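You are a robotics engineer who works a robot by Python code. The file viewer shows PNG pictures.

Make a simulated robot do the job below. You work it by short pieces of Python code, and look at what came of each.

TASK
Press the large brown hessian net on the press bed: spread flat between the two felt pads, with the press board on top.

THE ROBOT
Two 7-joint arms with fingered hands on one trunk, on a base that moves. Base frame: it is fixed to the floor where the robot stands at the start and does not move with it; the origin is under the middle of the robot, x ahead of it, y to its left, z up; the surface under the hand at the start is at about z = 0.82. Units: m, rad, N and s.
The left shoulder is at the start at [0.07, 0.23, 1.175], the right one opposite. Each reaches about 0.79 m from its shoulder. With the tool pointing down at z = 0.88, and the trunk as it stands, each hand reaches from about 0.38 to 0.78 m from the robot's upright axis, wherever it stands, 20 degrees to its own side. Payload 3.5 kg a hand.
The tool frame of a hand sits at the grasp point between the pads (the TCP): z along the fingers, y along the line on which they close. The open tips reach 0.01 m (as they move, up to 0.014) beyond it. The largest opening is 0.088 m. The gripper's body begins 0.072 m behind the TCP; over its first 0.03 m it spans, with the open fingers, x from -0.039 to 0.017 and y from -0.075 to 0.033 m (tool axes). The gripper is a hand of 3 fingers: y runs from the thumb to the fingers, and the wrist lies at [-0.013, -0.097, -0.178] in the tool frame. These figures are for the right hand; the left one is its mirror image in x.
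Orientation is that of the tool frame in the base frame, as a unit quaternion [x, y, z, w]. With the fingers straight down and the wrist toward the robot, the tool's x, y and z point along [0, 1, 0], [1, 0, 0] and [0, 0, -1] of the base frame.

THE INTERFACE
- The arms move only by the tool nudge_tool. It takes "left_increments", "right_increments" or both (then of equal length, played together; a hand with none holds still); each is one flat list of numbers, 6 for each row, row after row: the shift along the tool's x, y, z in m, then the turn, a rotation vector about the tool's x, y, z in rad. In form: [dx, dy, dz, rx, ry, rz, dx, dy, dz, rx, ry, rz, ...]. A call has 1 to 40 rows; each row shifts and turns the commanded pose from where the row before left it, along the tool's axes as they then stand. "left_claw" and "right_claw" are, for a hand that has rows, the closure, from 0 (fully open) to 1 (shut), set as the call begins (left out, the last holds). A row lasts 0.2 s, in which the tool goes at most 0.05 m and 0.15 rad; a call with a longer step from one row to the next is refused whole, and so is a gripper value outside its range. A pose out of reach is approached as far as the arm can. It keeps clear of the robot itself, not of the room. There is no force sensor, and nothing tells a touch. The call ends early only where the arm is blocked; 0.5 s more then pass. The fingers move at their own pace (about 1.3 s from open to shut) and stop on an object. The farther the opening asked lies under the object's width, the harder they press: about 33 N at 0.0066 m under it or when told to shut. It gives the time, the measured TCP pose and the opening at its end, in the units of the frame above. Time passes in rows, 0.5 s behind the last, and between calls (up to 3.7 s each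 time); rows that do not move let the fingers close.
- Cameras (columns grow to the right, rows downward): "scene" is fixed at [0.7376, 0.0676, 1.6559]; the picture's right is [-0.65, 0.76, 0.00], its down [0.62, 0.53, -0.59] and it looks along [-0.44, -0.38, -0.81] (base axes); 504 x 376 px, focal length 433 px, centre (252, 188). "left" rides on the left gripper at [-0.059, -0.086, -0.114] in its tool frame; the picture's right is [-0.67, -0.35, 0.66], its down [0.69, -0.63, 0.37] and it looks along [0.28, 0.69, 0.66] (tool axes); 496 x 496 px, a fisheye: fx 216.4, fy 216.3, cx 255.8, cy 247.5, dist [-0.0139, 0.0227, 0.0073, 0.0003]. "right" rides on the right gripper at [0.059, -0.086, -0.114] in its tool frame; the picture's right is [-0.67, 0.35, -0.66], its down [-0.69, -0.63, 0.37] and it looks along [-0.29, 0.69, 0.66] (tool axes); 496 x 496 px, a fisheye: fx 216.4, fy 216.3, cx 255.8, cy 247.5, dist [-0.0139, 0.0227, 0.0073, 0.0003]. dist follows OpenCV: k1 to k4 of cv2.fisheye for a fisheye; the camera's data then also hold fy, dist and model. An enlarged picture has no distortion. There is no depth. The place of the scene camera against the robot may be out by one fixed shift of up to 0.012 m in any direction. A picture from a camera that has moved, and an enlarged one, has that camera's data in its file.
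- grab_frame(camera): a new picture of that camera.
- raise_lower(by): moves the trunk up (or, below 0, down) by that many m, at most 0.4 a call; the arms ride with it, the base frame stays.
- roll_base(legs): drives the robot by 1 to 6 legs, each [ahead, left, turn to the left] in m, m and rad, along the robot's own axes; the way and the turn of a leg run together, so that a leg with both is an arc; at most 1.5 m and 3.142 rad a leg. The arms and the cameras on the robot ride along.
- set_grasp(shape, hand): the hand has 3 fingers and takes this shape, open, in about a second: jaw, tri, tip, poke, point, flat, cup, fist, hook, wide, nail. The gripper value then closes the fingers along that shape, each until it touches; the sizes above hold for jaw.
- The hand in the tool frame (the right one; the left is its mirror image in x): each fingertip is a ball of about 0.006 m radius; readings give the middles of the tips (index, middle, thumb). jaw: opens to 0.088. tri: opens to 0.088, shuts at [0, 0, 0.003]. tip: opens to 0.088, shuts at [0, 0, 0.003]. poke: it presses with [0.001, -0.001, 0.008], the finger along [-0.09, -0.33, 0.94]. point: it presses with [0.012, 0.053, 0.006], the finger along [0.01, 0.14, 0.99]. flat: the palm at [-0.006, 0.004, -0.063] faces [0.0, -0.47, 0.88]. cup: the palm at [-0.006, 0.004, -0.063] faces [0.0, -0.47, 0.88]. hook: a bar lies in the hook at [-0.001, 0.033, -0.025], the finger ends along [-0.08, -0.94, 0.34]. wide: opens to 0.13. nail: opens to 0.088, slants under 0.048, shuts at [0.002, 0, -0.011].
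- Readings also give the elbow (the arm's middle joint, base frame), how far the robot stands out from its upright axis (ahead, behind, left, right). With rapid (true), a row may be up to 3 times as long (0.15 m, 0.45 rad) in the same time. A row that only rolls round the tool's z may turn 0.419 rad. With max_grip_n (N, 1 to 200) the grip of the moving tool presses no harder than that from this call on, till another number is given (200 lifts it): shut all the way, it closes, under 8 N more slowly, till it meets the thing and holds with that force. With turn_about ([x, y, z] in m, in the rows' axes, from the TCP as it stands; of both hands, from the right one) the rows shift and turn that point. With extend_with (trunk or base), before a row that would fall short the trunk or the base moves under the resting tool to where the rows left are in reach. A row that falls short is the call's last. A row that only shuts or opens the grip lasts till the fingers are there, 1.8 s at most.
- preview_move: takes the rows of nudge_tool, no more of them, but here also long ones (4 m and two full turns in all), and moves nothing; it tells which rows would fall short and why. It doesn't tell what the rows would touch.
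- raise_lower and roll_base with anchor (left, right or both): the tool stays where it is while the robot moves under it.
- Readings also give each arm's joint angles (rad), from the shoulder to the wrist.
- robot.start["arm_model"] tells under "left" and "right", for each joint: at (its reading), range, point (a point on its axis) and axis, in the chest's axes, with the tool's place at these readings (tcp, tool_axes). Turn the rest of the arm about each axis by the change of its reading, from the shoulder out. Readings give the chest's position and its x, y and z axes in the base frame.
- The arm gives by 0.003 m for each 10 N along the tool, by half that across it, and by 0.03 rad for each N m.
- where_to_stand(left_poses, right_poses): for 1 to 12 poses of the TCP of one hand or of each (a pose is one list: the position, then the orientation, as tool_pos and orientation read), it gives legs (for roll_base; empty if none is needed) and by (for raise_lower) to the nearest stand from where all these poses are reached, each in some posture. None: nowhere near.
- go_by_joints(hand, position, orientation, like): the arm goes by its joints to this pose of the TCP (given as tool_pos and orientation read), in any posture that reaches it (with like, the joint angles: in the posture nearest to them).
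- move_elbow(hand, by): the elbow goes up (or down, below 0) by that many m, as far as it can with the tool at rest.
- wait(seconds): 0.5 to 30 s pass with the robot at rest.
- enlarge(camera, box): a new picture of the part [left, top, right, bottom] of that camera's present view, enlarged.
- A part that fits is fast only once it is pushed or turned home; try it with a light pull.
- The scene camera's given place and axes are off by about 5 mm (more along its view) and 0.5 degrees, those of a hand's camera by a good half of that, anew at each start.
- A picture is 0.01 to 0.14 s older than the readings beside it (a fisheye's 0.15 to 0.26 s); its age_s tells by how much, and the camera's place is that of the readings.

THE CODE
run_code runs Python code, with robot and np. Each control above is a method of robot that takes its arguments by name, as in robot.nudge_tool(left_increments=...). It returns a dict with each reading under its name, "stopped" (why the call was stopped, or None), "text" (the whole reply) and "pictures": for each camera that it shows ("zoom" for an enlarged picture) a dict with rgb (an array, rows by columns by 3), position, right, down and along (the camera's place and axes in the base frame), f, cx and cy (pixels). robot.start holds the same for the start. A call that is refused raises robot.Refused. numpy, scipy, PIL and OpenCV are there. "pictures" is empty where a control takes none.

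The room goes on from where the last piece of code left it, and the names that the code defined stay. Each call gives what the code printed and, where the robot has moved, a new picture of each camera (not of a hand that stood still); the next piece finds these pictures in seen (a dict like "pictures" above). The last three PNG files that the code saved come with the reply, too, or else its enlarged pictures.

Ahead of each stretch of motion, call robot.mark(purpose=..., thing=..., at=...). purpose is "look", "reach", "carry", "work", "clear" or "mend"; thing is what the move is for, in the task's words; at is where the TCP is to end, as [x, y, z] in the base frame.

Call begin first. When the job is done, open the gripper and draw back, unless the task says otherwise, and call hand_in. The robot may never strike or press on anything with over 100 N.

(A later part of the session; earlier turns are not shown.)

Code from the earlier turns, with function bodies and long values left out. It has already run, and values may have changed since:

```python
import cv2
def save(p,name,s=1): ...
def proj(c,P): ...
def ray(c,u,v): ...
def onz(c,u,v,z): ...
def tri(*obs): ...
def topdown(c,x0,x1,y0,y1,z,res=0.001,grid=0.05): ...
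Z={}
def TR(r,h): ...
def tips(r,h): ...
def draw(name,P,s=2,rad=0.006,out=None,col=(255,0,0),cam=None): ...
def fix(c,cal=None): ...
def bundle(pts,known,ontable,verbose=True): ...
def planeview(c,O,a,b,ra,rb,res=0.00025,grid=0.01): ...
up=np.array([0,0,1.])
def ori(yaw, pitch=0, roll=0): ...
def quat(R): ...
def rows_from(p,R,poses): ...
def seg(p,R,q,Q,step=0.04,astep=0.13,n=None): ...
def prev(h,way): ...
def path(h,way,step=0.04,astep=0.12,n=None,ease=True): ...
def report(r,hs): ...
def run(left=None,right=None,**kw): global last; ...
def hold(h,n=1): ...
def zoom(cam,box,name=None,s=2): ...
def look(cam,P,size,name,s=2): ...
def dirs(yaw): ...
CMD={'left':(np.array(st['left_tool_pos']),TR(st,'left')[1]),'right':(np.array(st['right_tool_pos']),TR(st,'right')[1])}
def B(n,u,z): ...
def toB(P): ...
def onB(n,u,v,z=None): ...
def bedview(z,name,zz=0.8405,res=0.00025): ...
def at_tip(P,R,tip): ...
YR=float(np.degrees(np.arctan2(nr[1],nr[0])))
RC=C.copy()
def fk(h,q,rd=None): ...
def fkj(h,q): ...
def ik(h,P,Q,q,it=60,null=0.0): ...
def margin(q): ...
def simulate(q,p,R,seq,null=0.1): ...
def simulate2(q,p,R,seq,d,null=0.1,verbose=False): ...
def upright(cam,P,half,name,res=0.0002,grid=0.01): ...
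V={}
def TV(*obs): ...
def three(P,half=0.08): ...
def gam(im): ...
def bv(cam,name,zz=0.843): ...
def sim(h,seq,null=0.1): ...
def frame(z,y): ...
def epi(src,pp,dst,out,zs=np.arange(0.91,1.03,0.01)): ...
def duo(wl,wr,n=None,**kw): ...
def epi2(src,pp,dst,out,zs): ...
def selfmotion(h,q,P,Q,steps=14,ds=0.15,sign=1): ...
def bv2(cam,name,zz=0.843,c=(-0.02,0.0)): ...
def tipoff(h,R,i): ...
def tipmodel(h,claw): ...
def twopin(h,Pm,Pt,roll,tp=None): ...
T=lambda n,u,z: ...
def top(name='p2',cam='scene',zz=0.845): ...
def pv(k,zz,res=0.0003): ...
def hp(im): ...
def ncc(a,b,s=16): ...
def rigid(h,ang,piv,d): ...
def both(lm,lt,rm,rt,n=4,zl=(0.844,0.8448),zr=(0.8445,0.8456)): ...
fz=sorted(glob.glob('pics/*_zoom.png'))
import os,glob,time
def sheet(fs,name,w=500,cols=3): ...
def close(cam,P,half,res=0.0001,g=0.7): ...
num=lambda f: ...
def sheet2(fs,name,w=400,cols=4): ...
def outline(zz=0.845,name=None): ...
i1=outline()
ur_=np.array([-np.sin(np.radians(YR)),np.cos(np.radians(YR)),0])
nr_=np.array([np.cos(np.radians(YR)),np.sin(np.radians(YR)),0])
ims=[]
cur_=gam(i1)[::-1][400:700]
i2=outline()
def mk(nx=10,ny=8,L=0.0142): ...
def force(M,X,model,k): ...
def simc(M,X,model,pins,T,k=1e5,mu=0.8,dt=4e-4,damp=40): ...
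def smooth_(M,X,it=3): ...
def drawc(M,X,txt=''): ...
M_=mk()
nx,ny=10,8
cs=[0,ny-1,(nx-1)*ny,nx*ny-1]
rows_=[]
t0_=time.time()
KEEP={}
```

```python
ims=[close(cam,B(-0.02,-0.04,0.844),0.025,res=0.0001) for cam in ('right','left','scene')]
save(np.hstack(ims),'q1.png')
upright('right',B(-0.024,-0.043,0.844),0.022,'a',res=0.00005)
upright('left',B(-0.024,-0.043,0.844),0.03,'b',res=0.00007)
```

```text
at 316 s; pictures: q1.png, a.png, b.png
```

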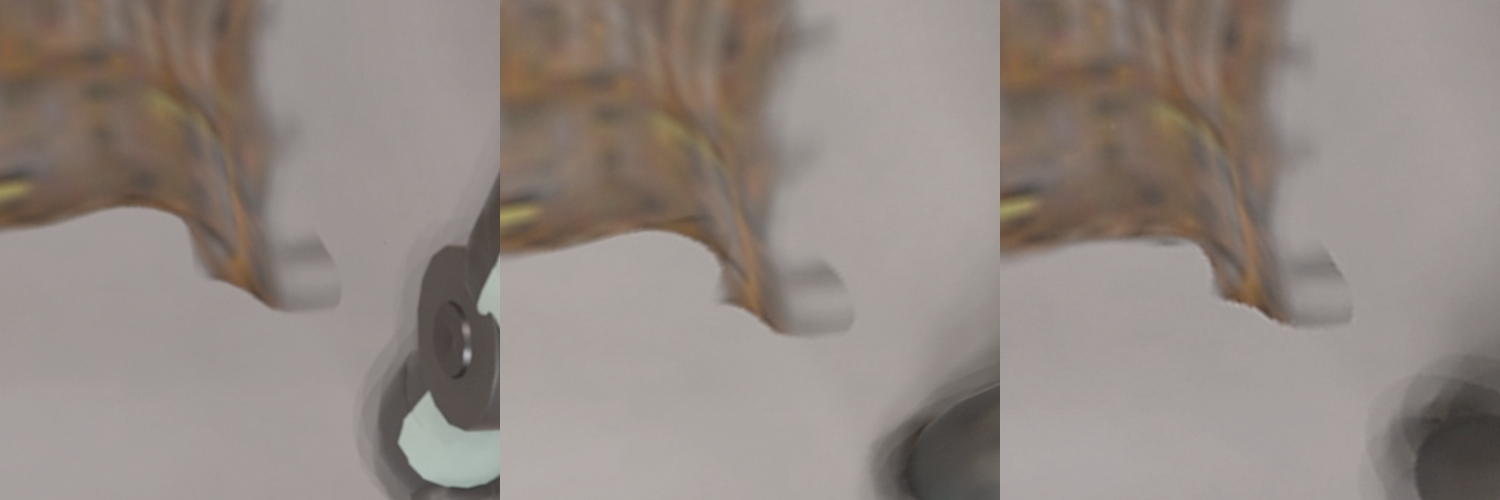

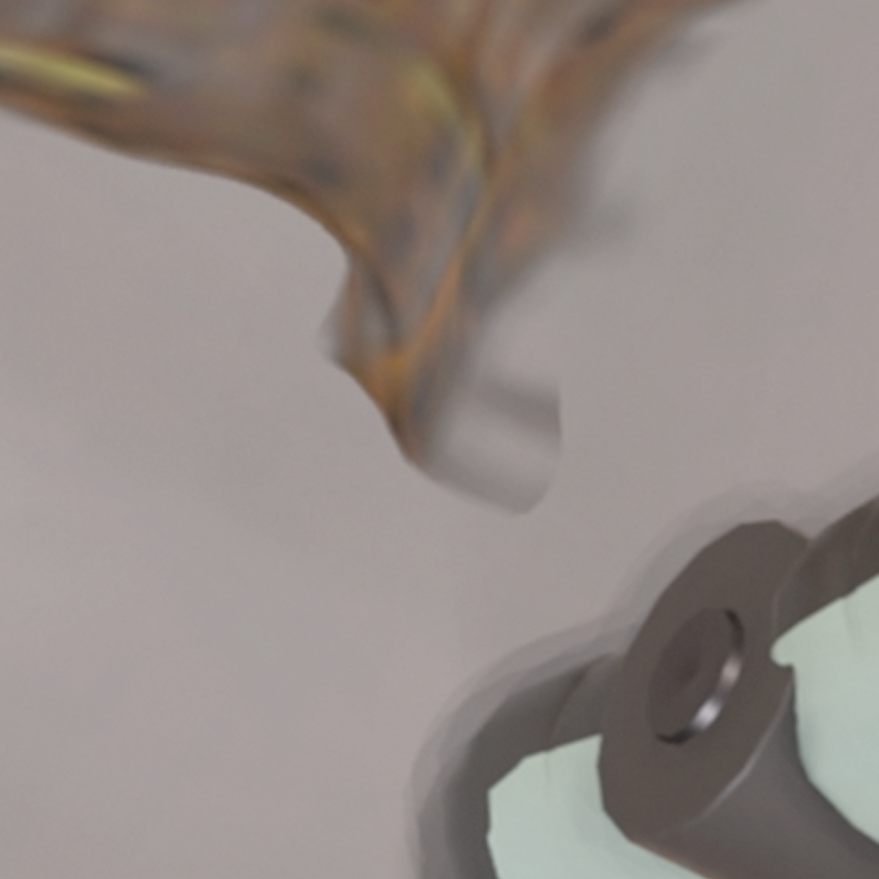

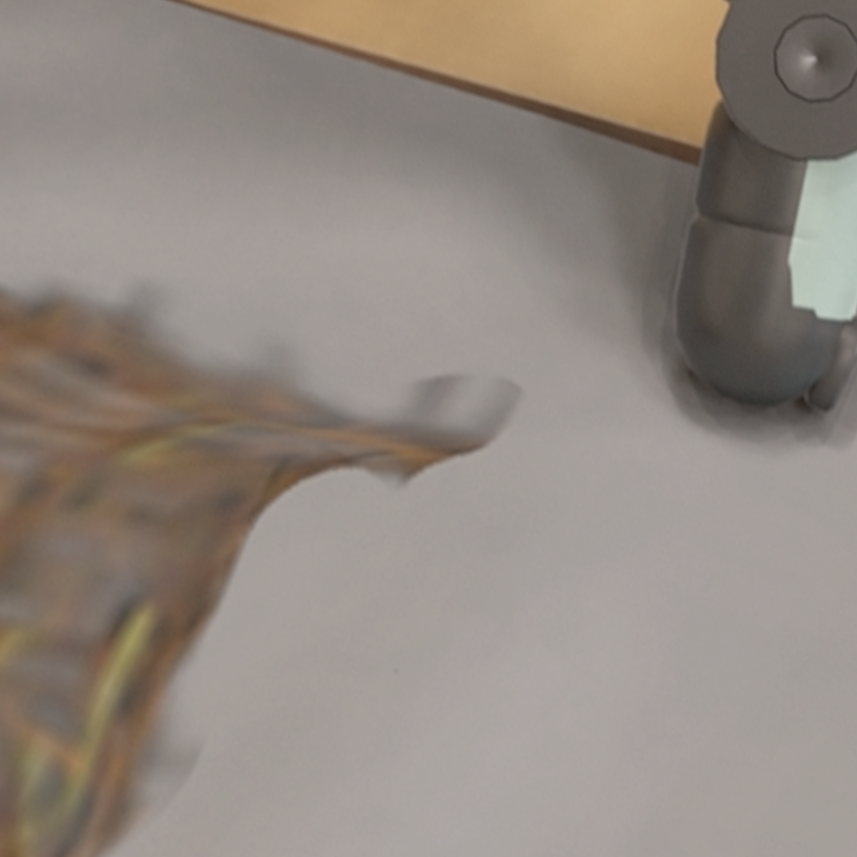

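```python
ss=[f for f in fz if 745<=num(f)<=792]; print(ss)
sheet(ss[:6],'q1.png',w=600,cols=3); sheet(ss[6:12],'q2.png',w=600,cols=3); sheet(ss[12:18],'q3.png',w=600,cols=3)
```

```text
['pics/745_zoom.png', 'pics/747_zoom.png', 'pics/749_zoom.png', 'pics/753_zoom.png', 'pics/755_zoom.png', 'pics/757_zoom.png', 'pics/763_zoom.png', 'pics/766_zoom.png', 'pics/768_zoom.png', 'pics/774_zoom.png', 'pics/776_zoom.png', 'pics/778_zoom.png', 'pics/781_zoom.png', 'pics/785_zoom.png', 'pics/787_zoom.png', 'pics/789_zoom.png']
at 316 s; pictures: q1.png, q2.png, q3.png
```

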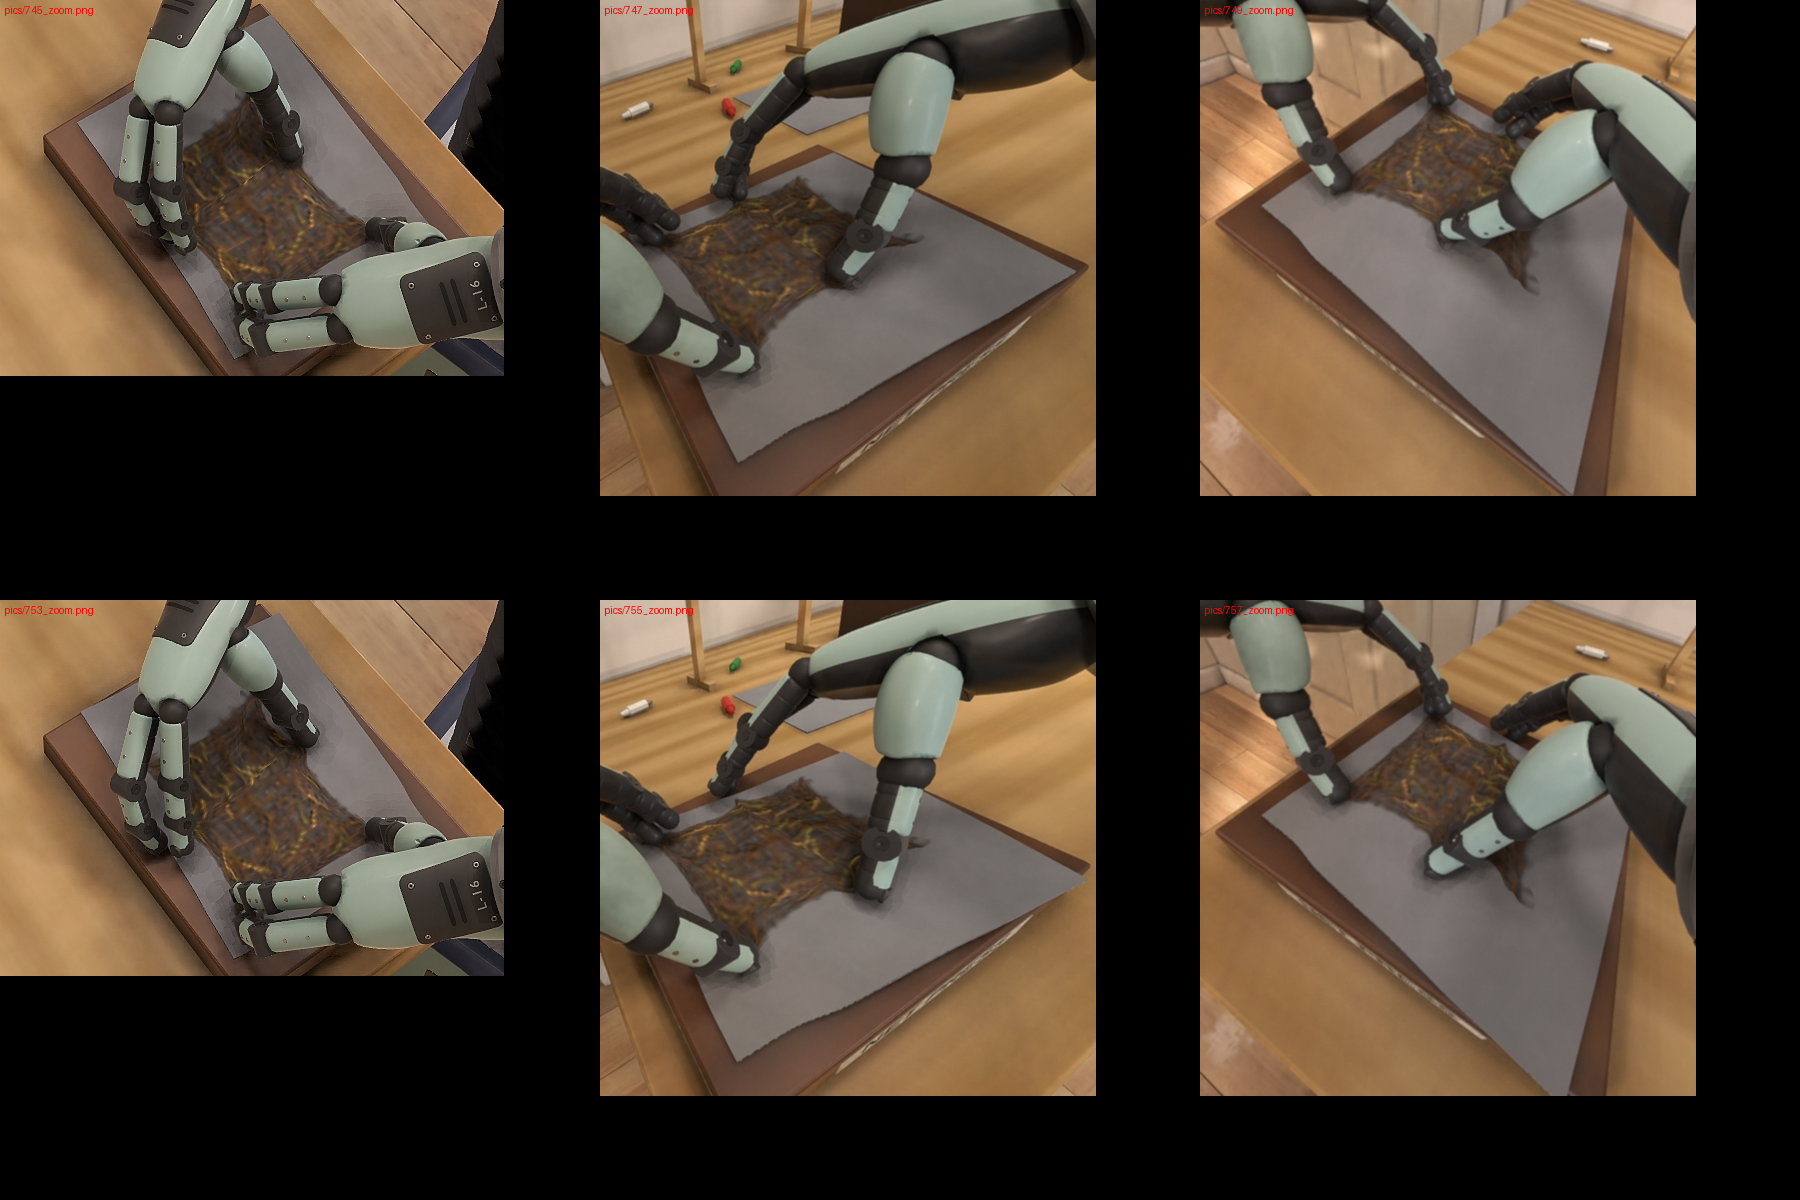

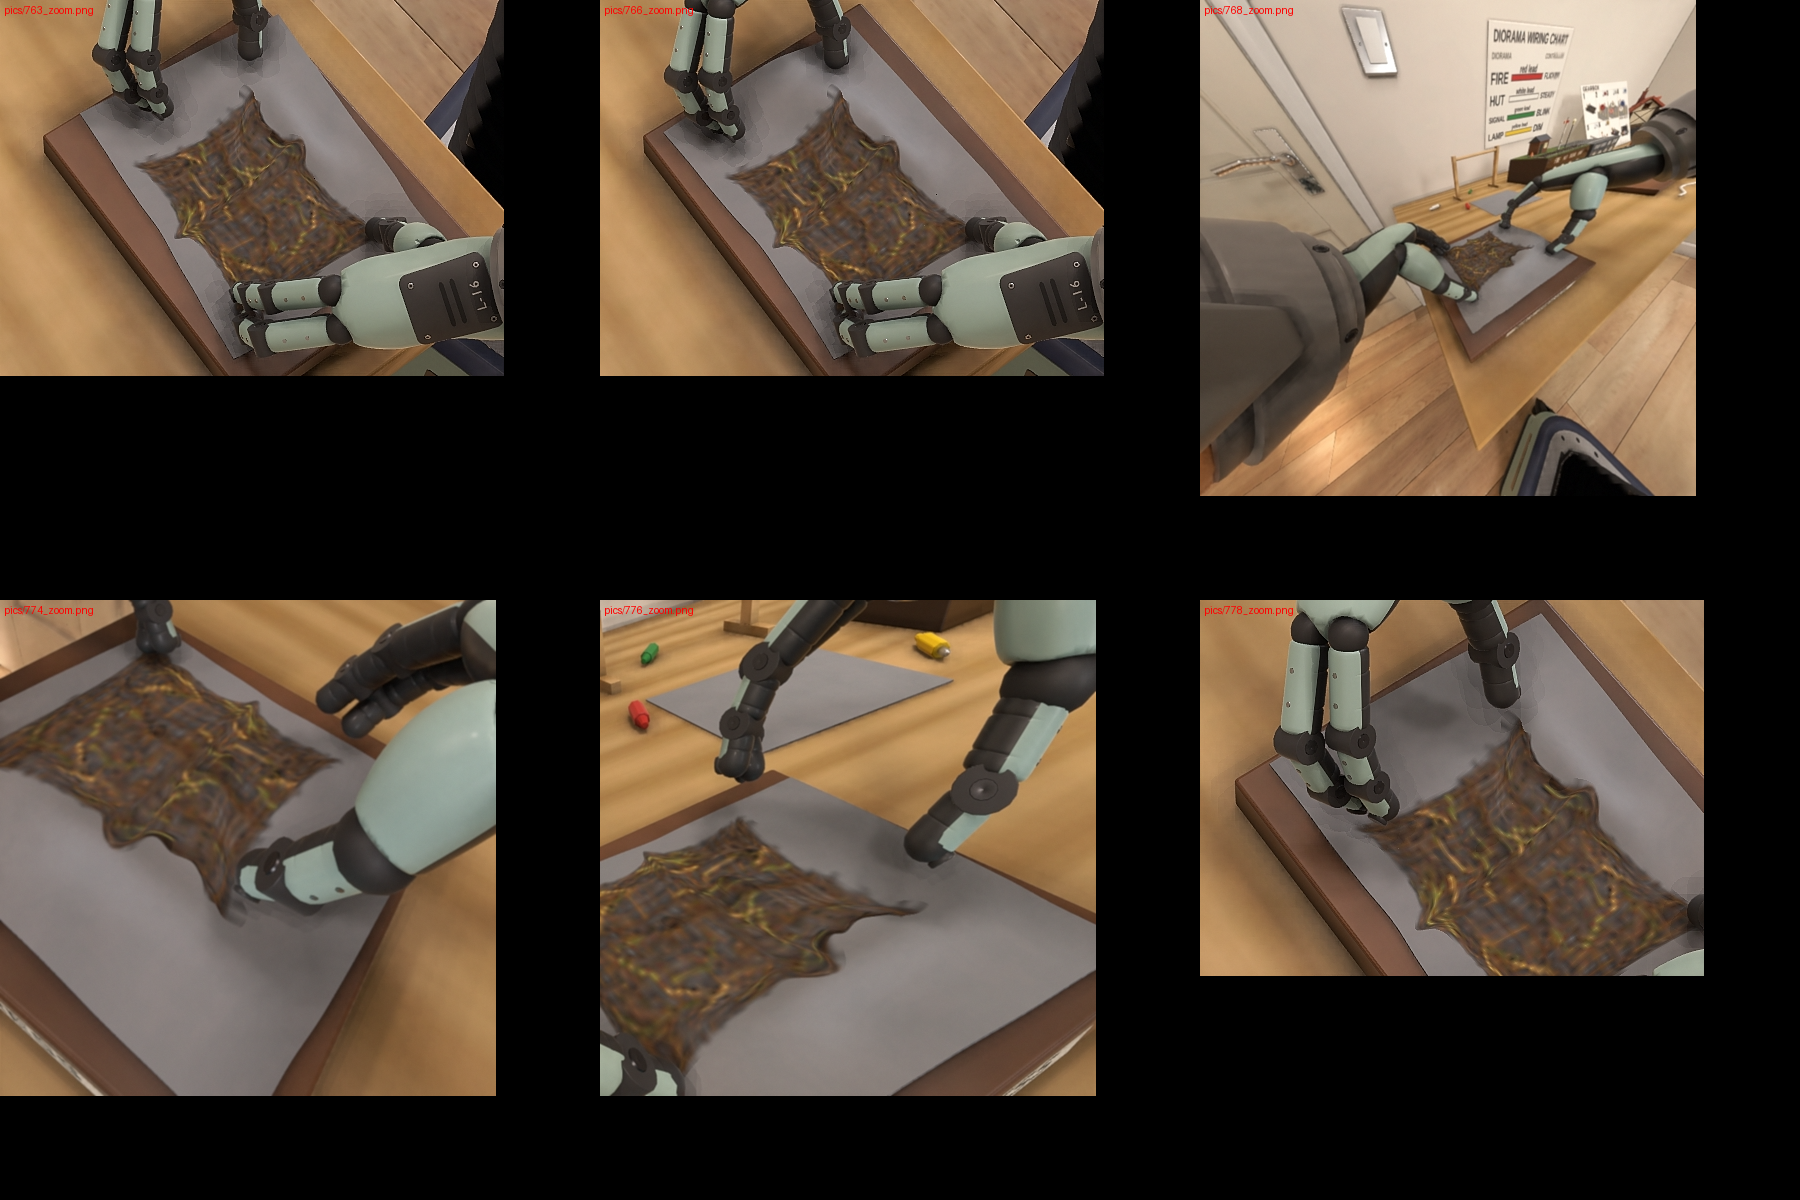

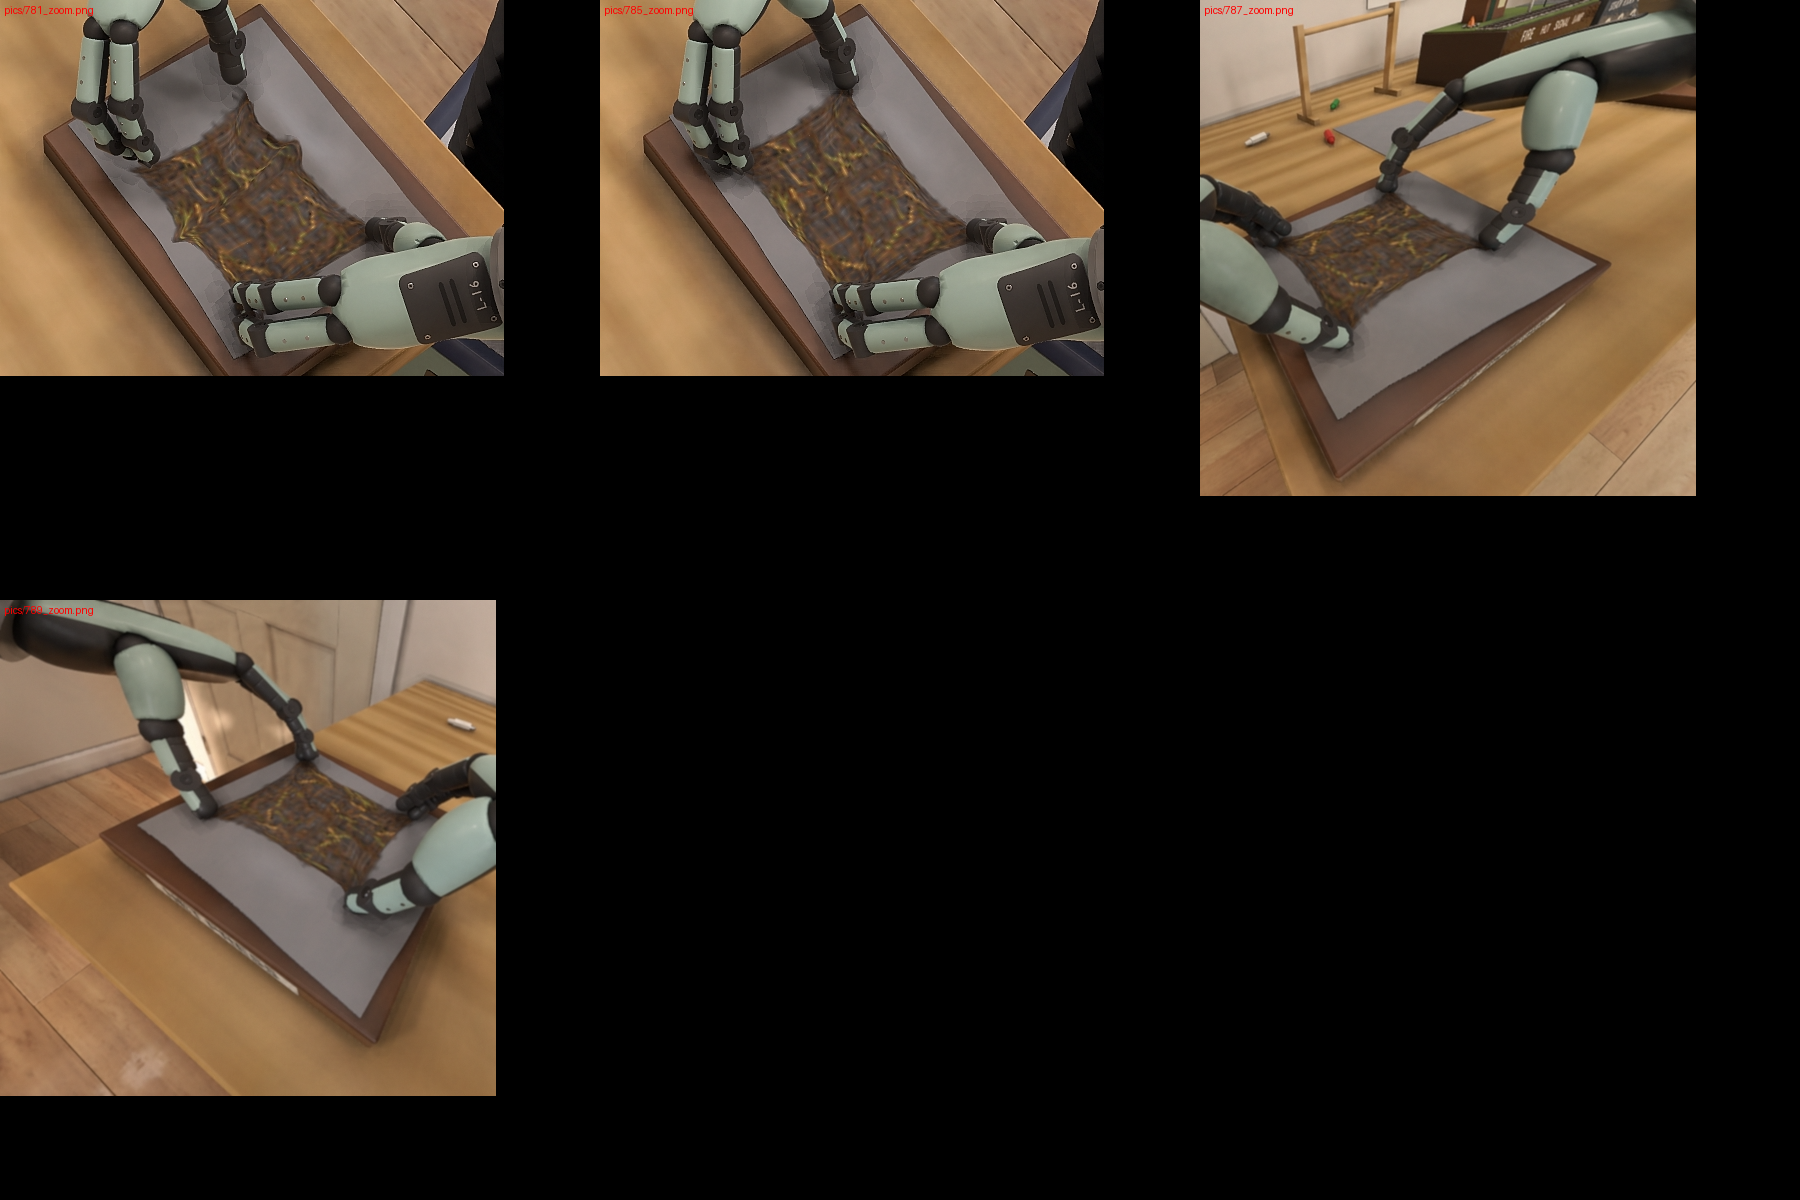

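```python
ss=[f for f in fz if 157<=num(f)<=228]; print([num(f) for f in ss])
sheet(ss[:12],'q1.png',w=496,cols=4); sheet(ss[12:24],'q2.png',w=496,cols=4)
```

```text
[157, 159, 161, 165, 167, 169, 173, 175, 177, 180, 182, 186, 188, 190, 193, 195, 197, 200, 202, 204, 207, 210, 212, 214, 217, 219, 221, 224, 226, 228]
at 316 s; pictures: q1.png, q2.png
```

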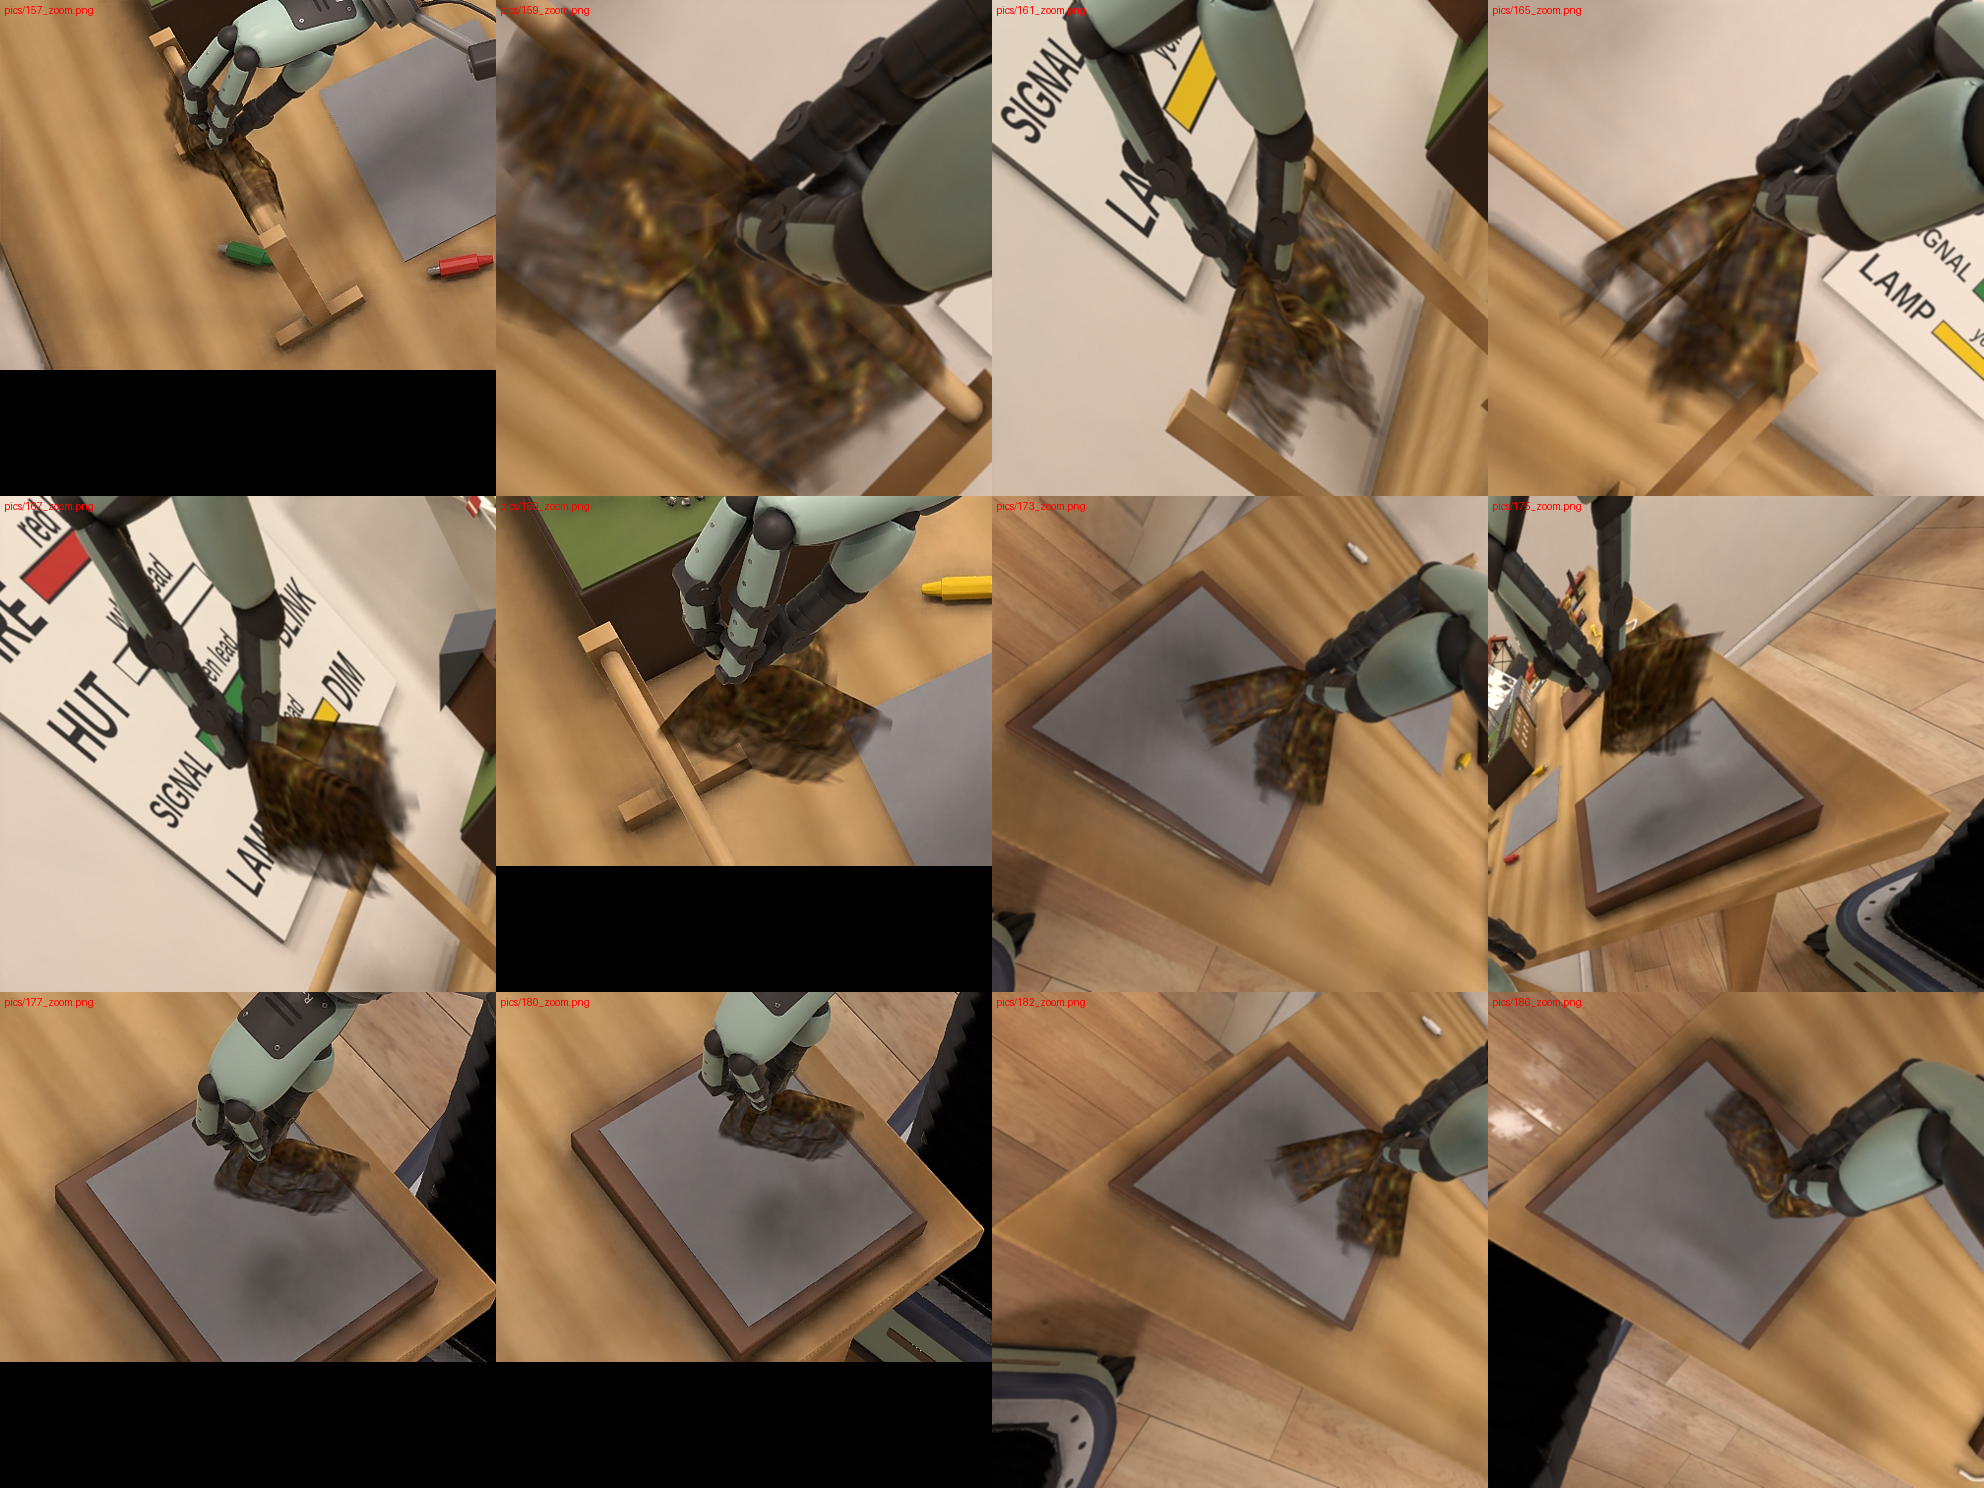

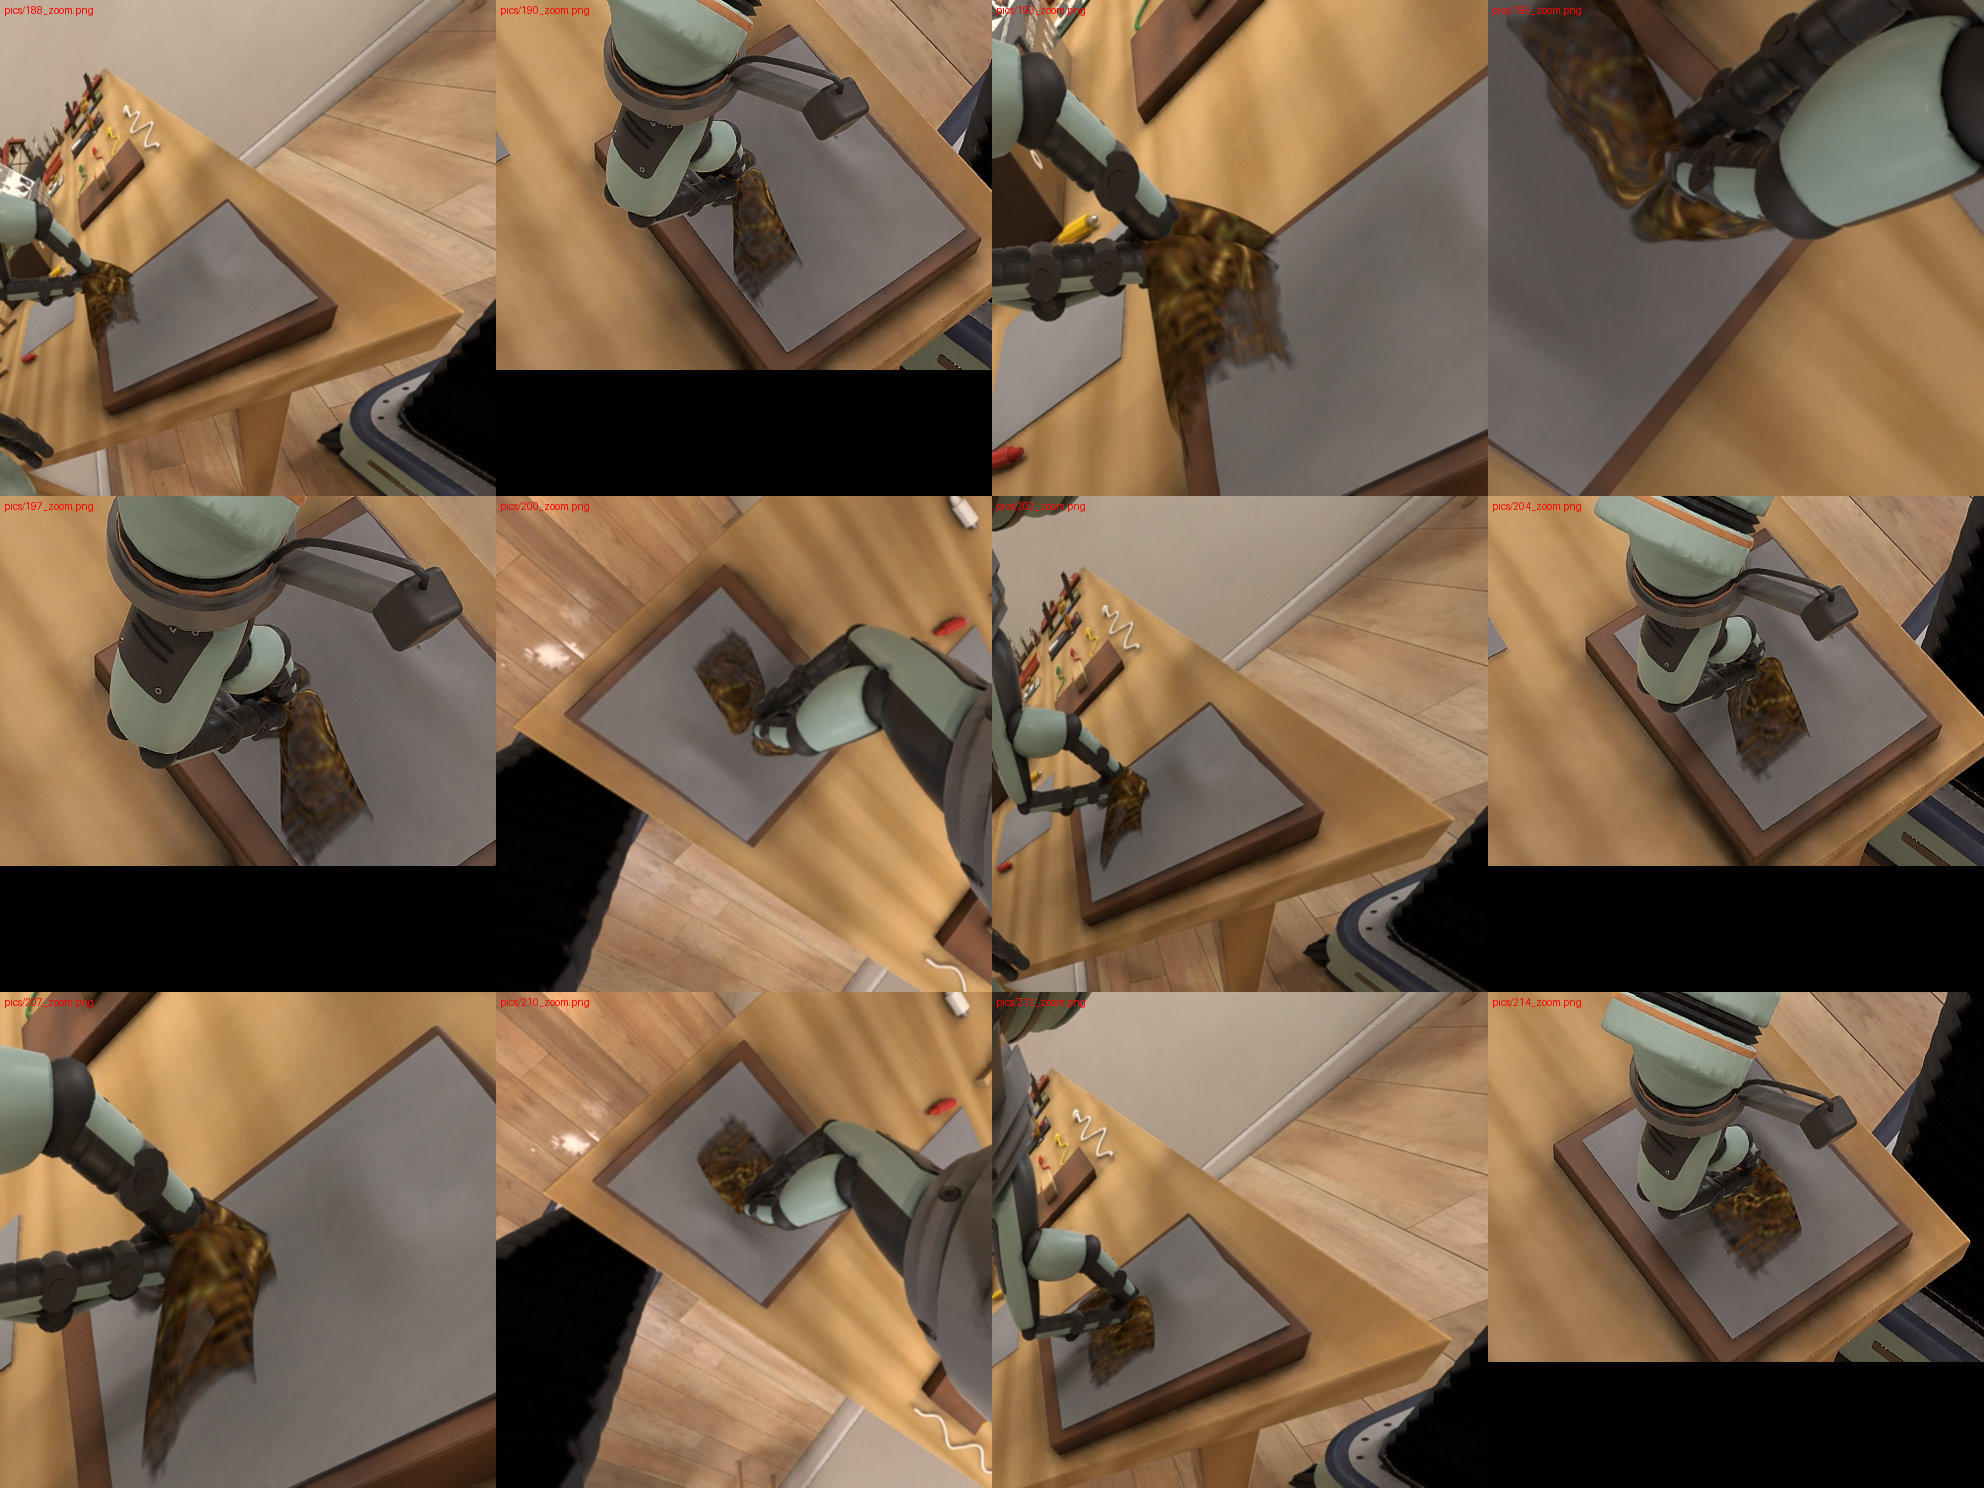

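```python
ss=[f for f in fz if 217<=num(f)<=296]; print([num(f) for f in ss])
sheet(ss[:12],'q1.png',w=496,cols=4); sheet(ss[12:24],'q2.png',w=496,cols=4); sheet(ss[24:32],'q3.png',w=496,cols=4)
```

```text
[217, 219, 221, 224, 226, 228, 235, 237, 239, 242, 244, 246, 257, 259, 261, 265, 267, 269, 273, 275, 277, 284, 286, 288, 293, 295]
at 316 s; pictures: q1.png, q2.png, q3.png
```

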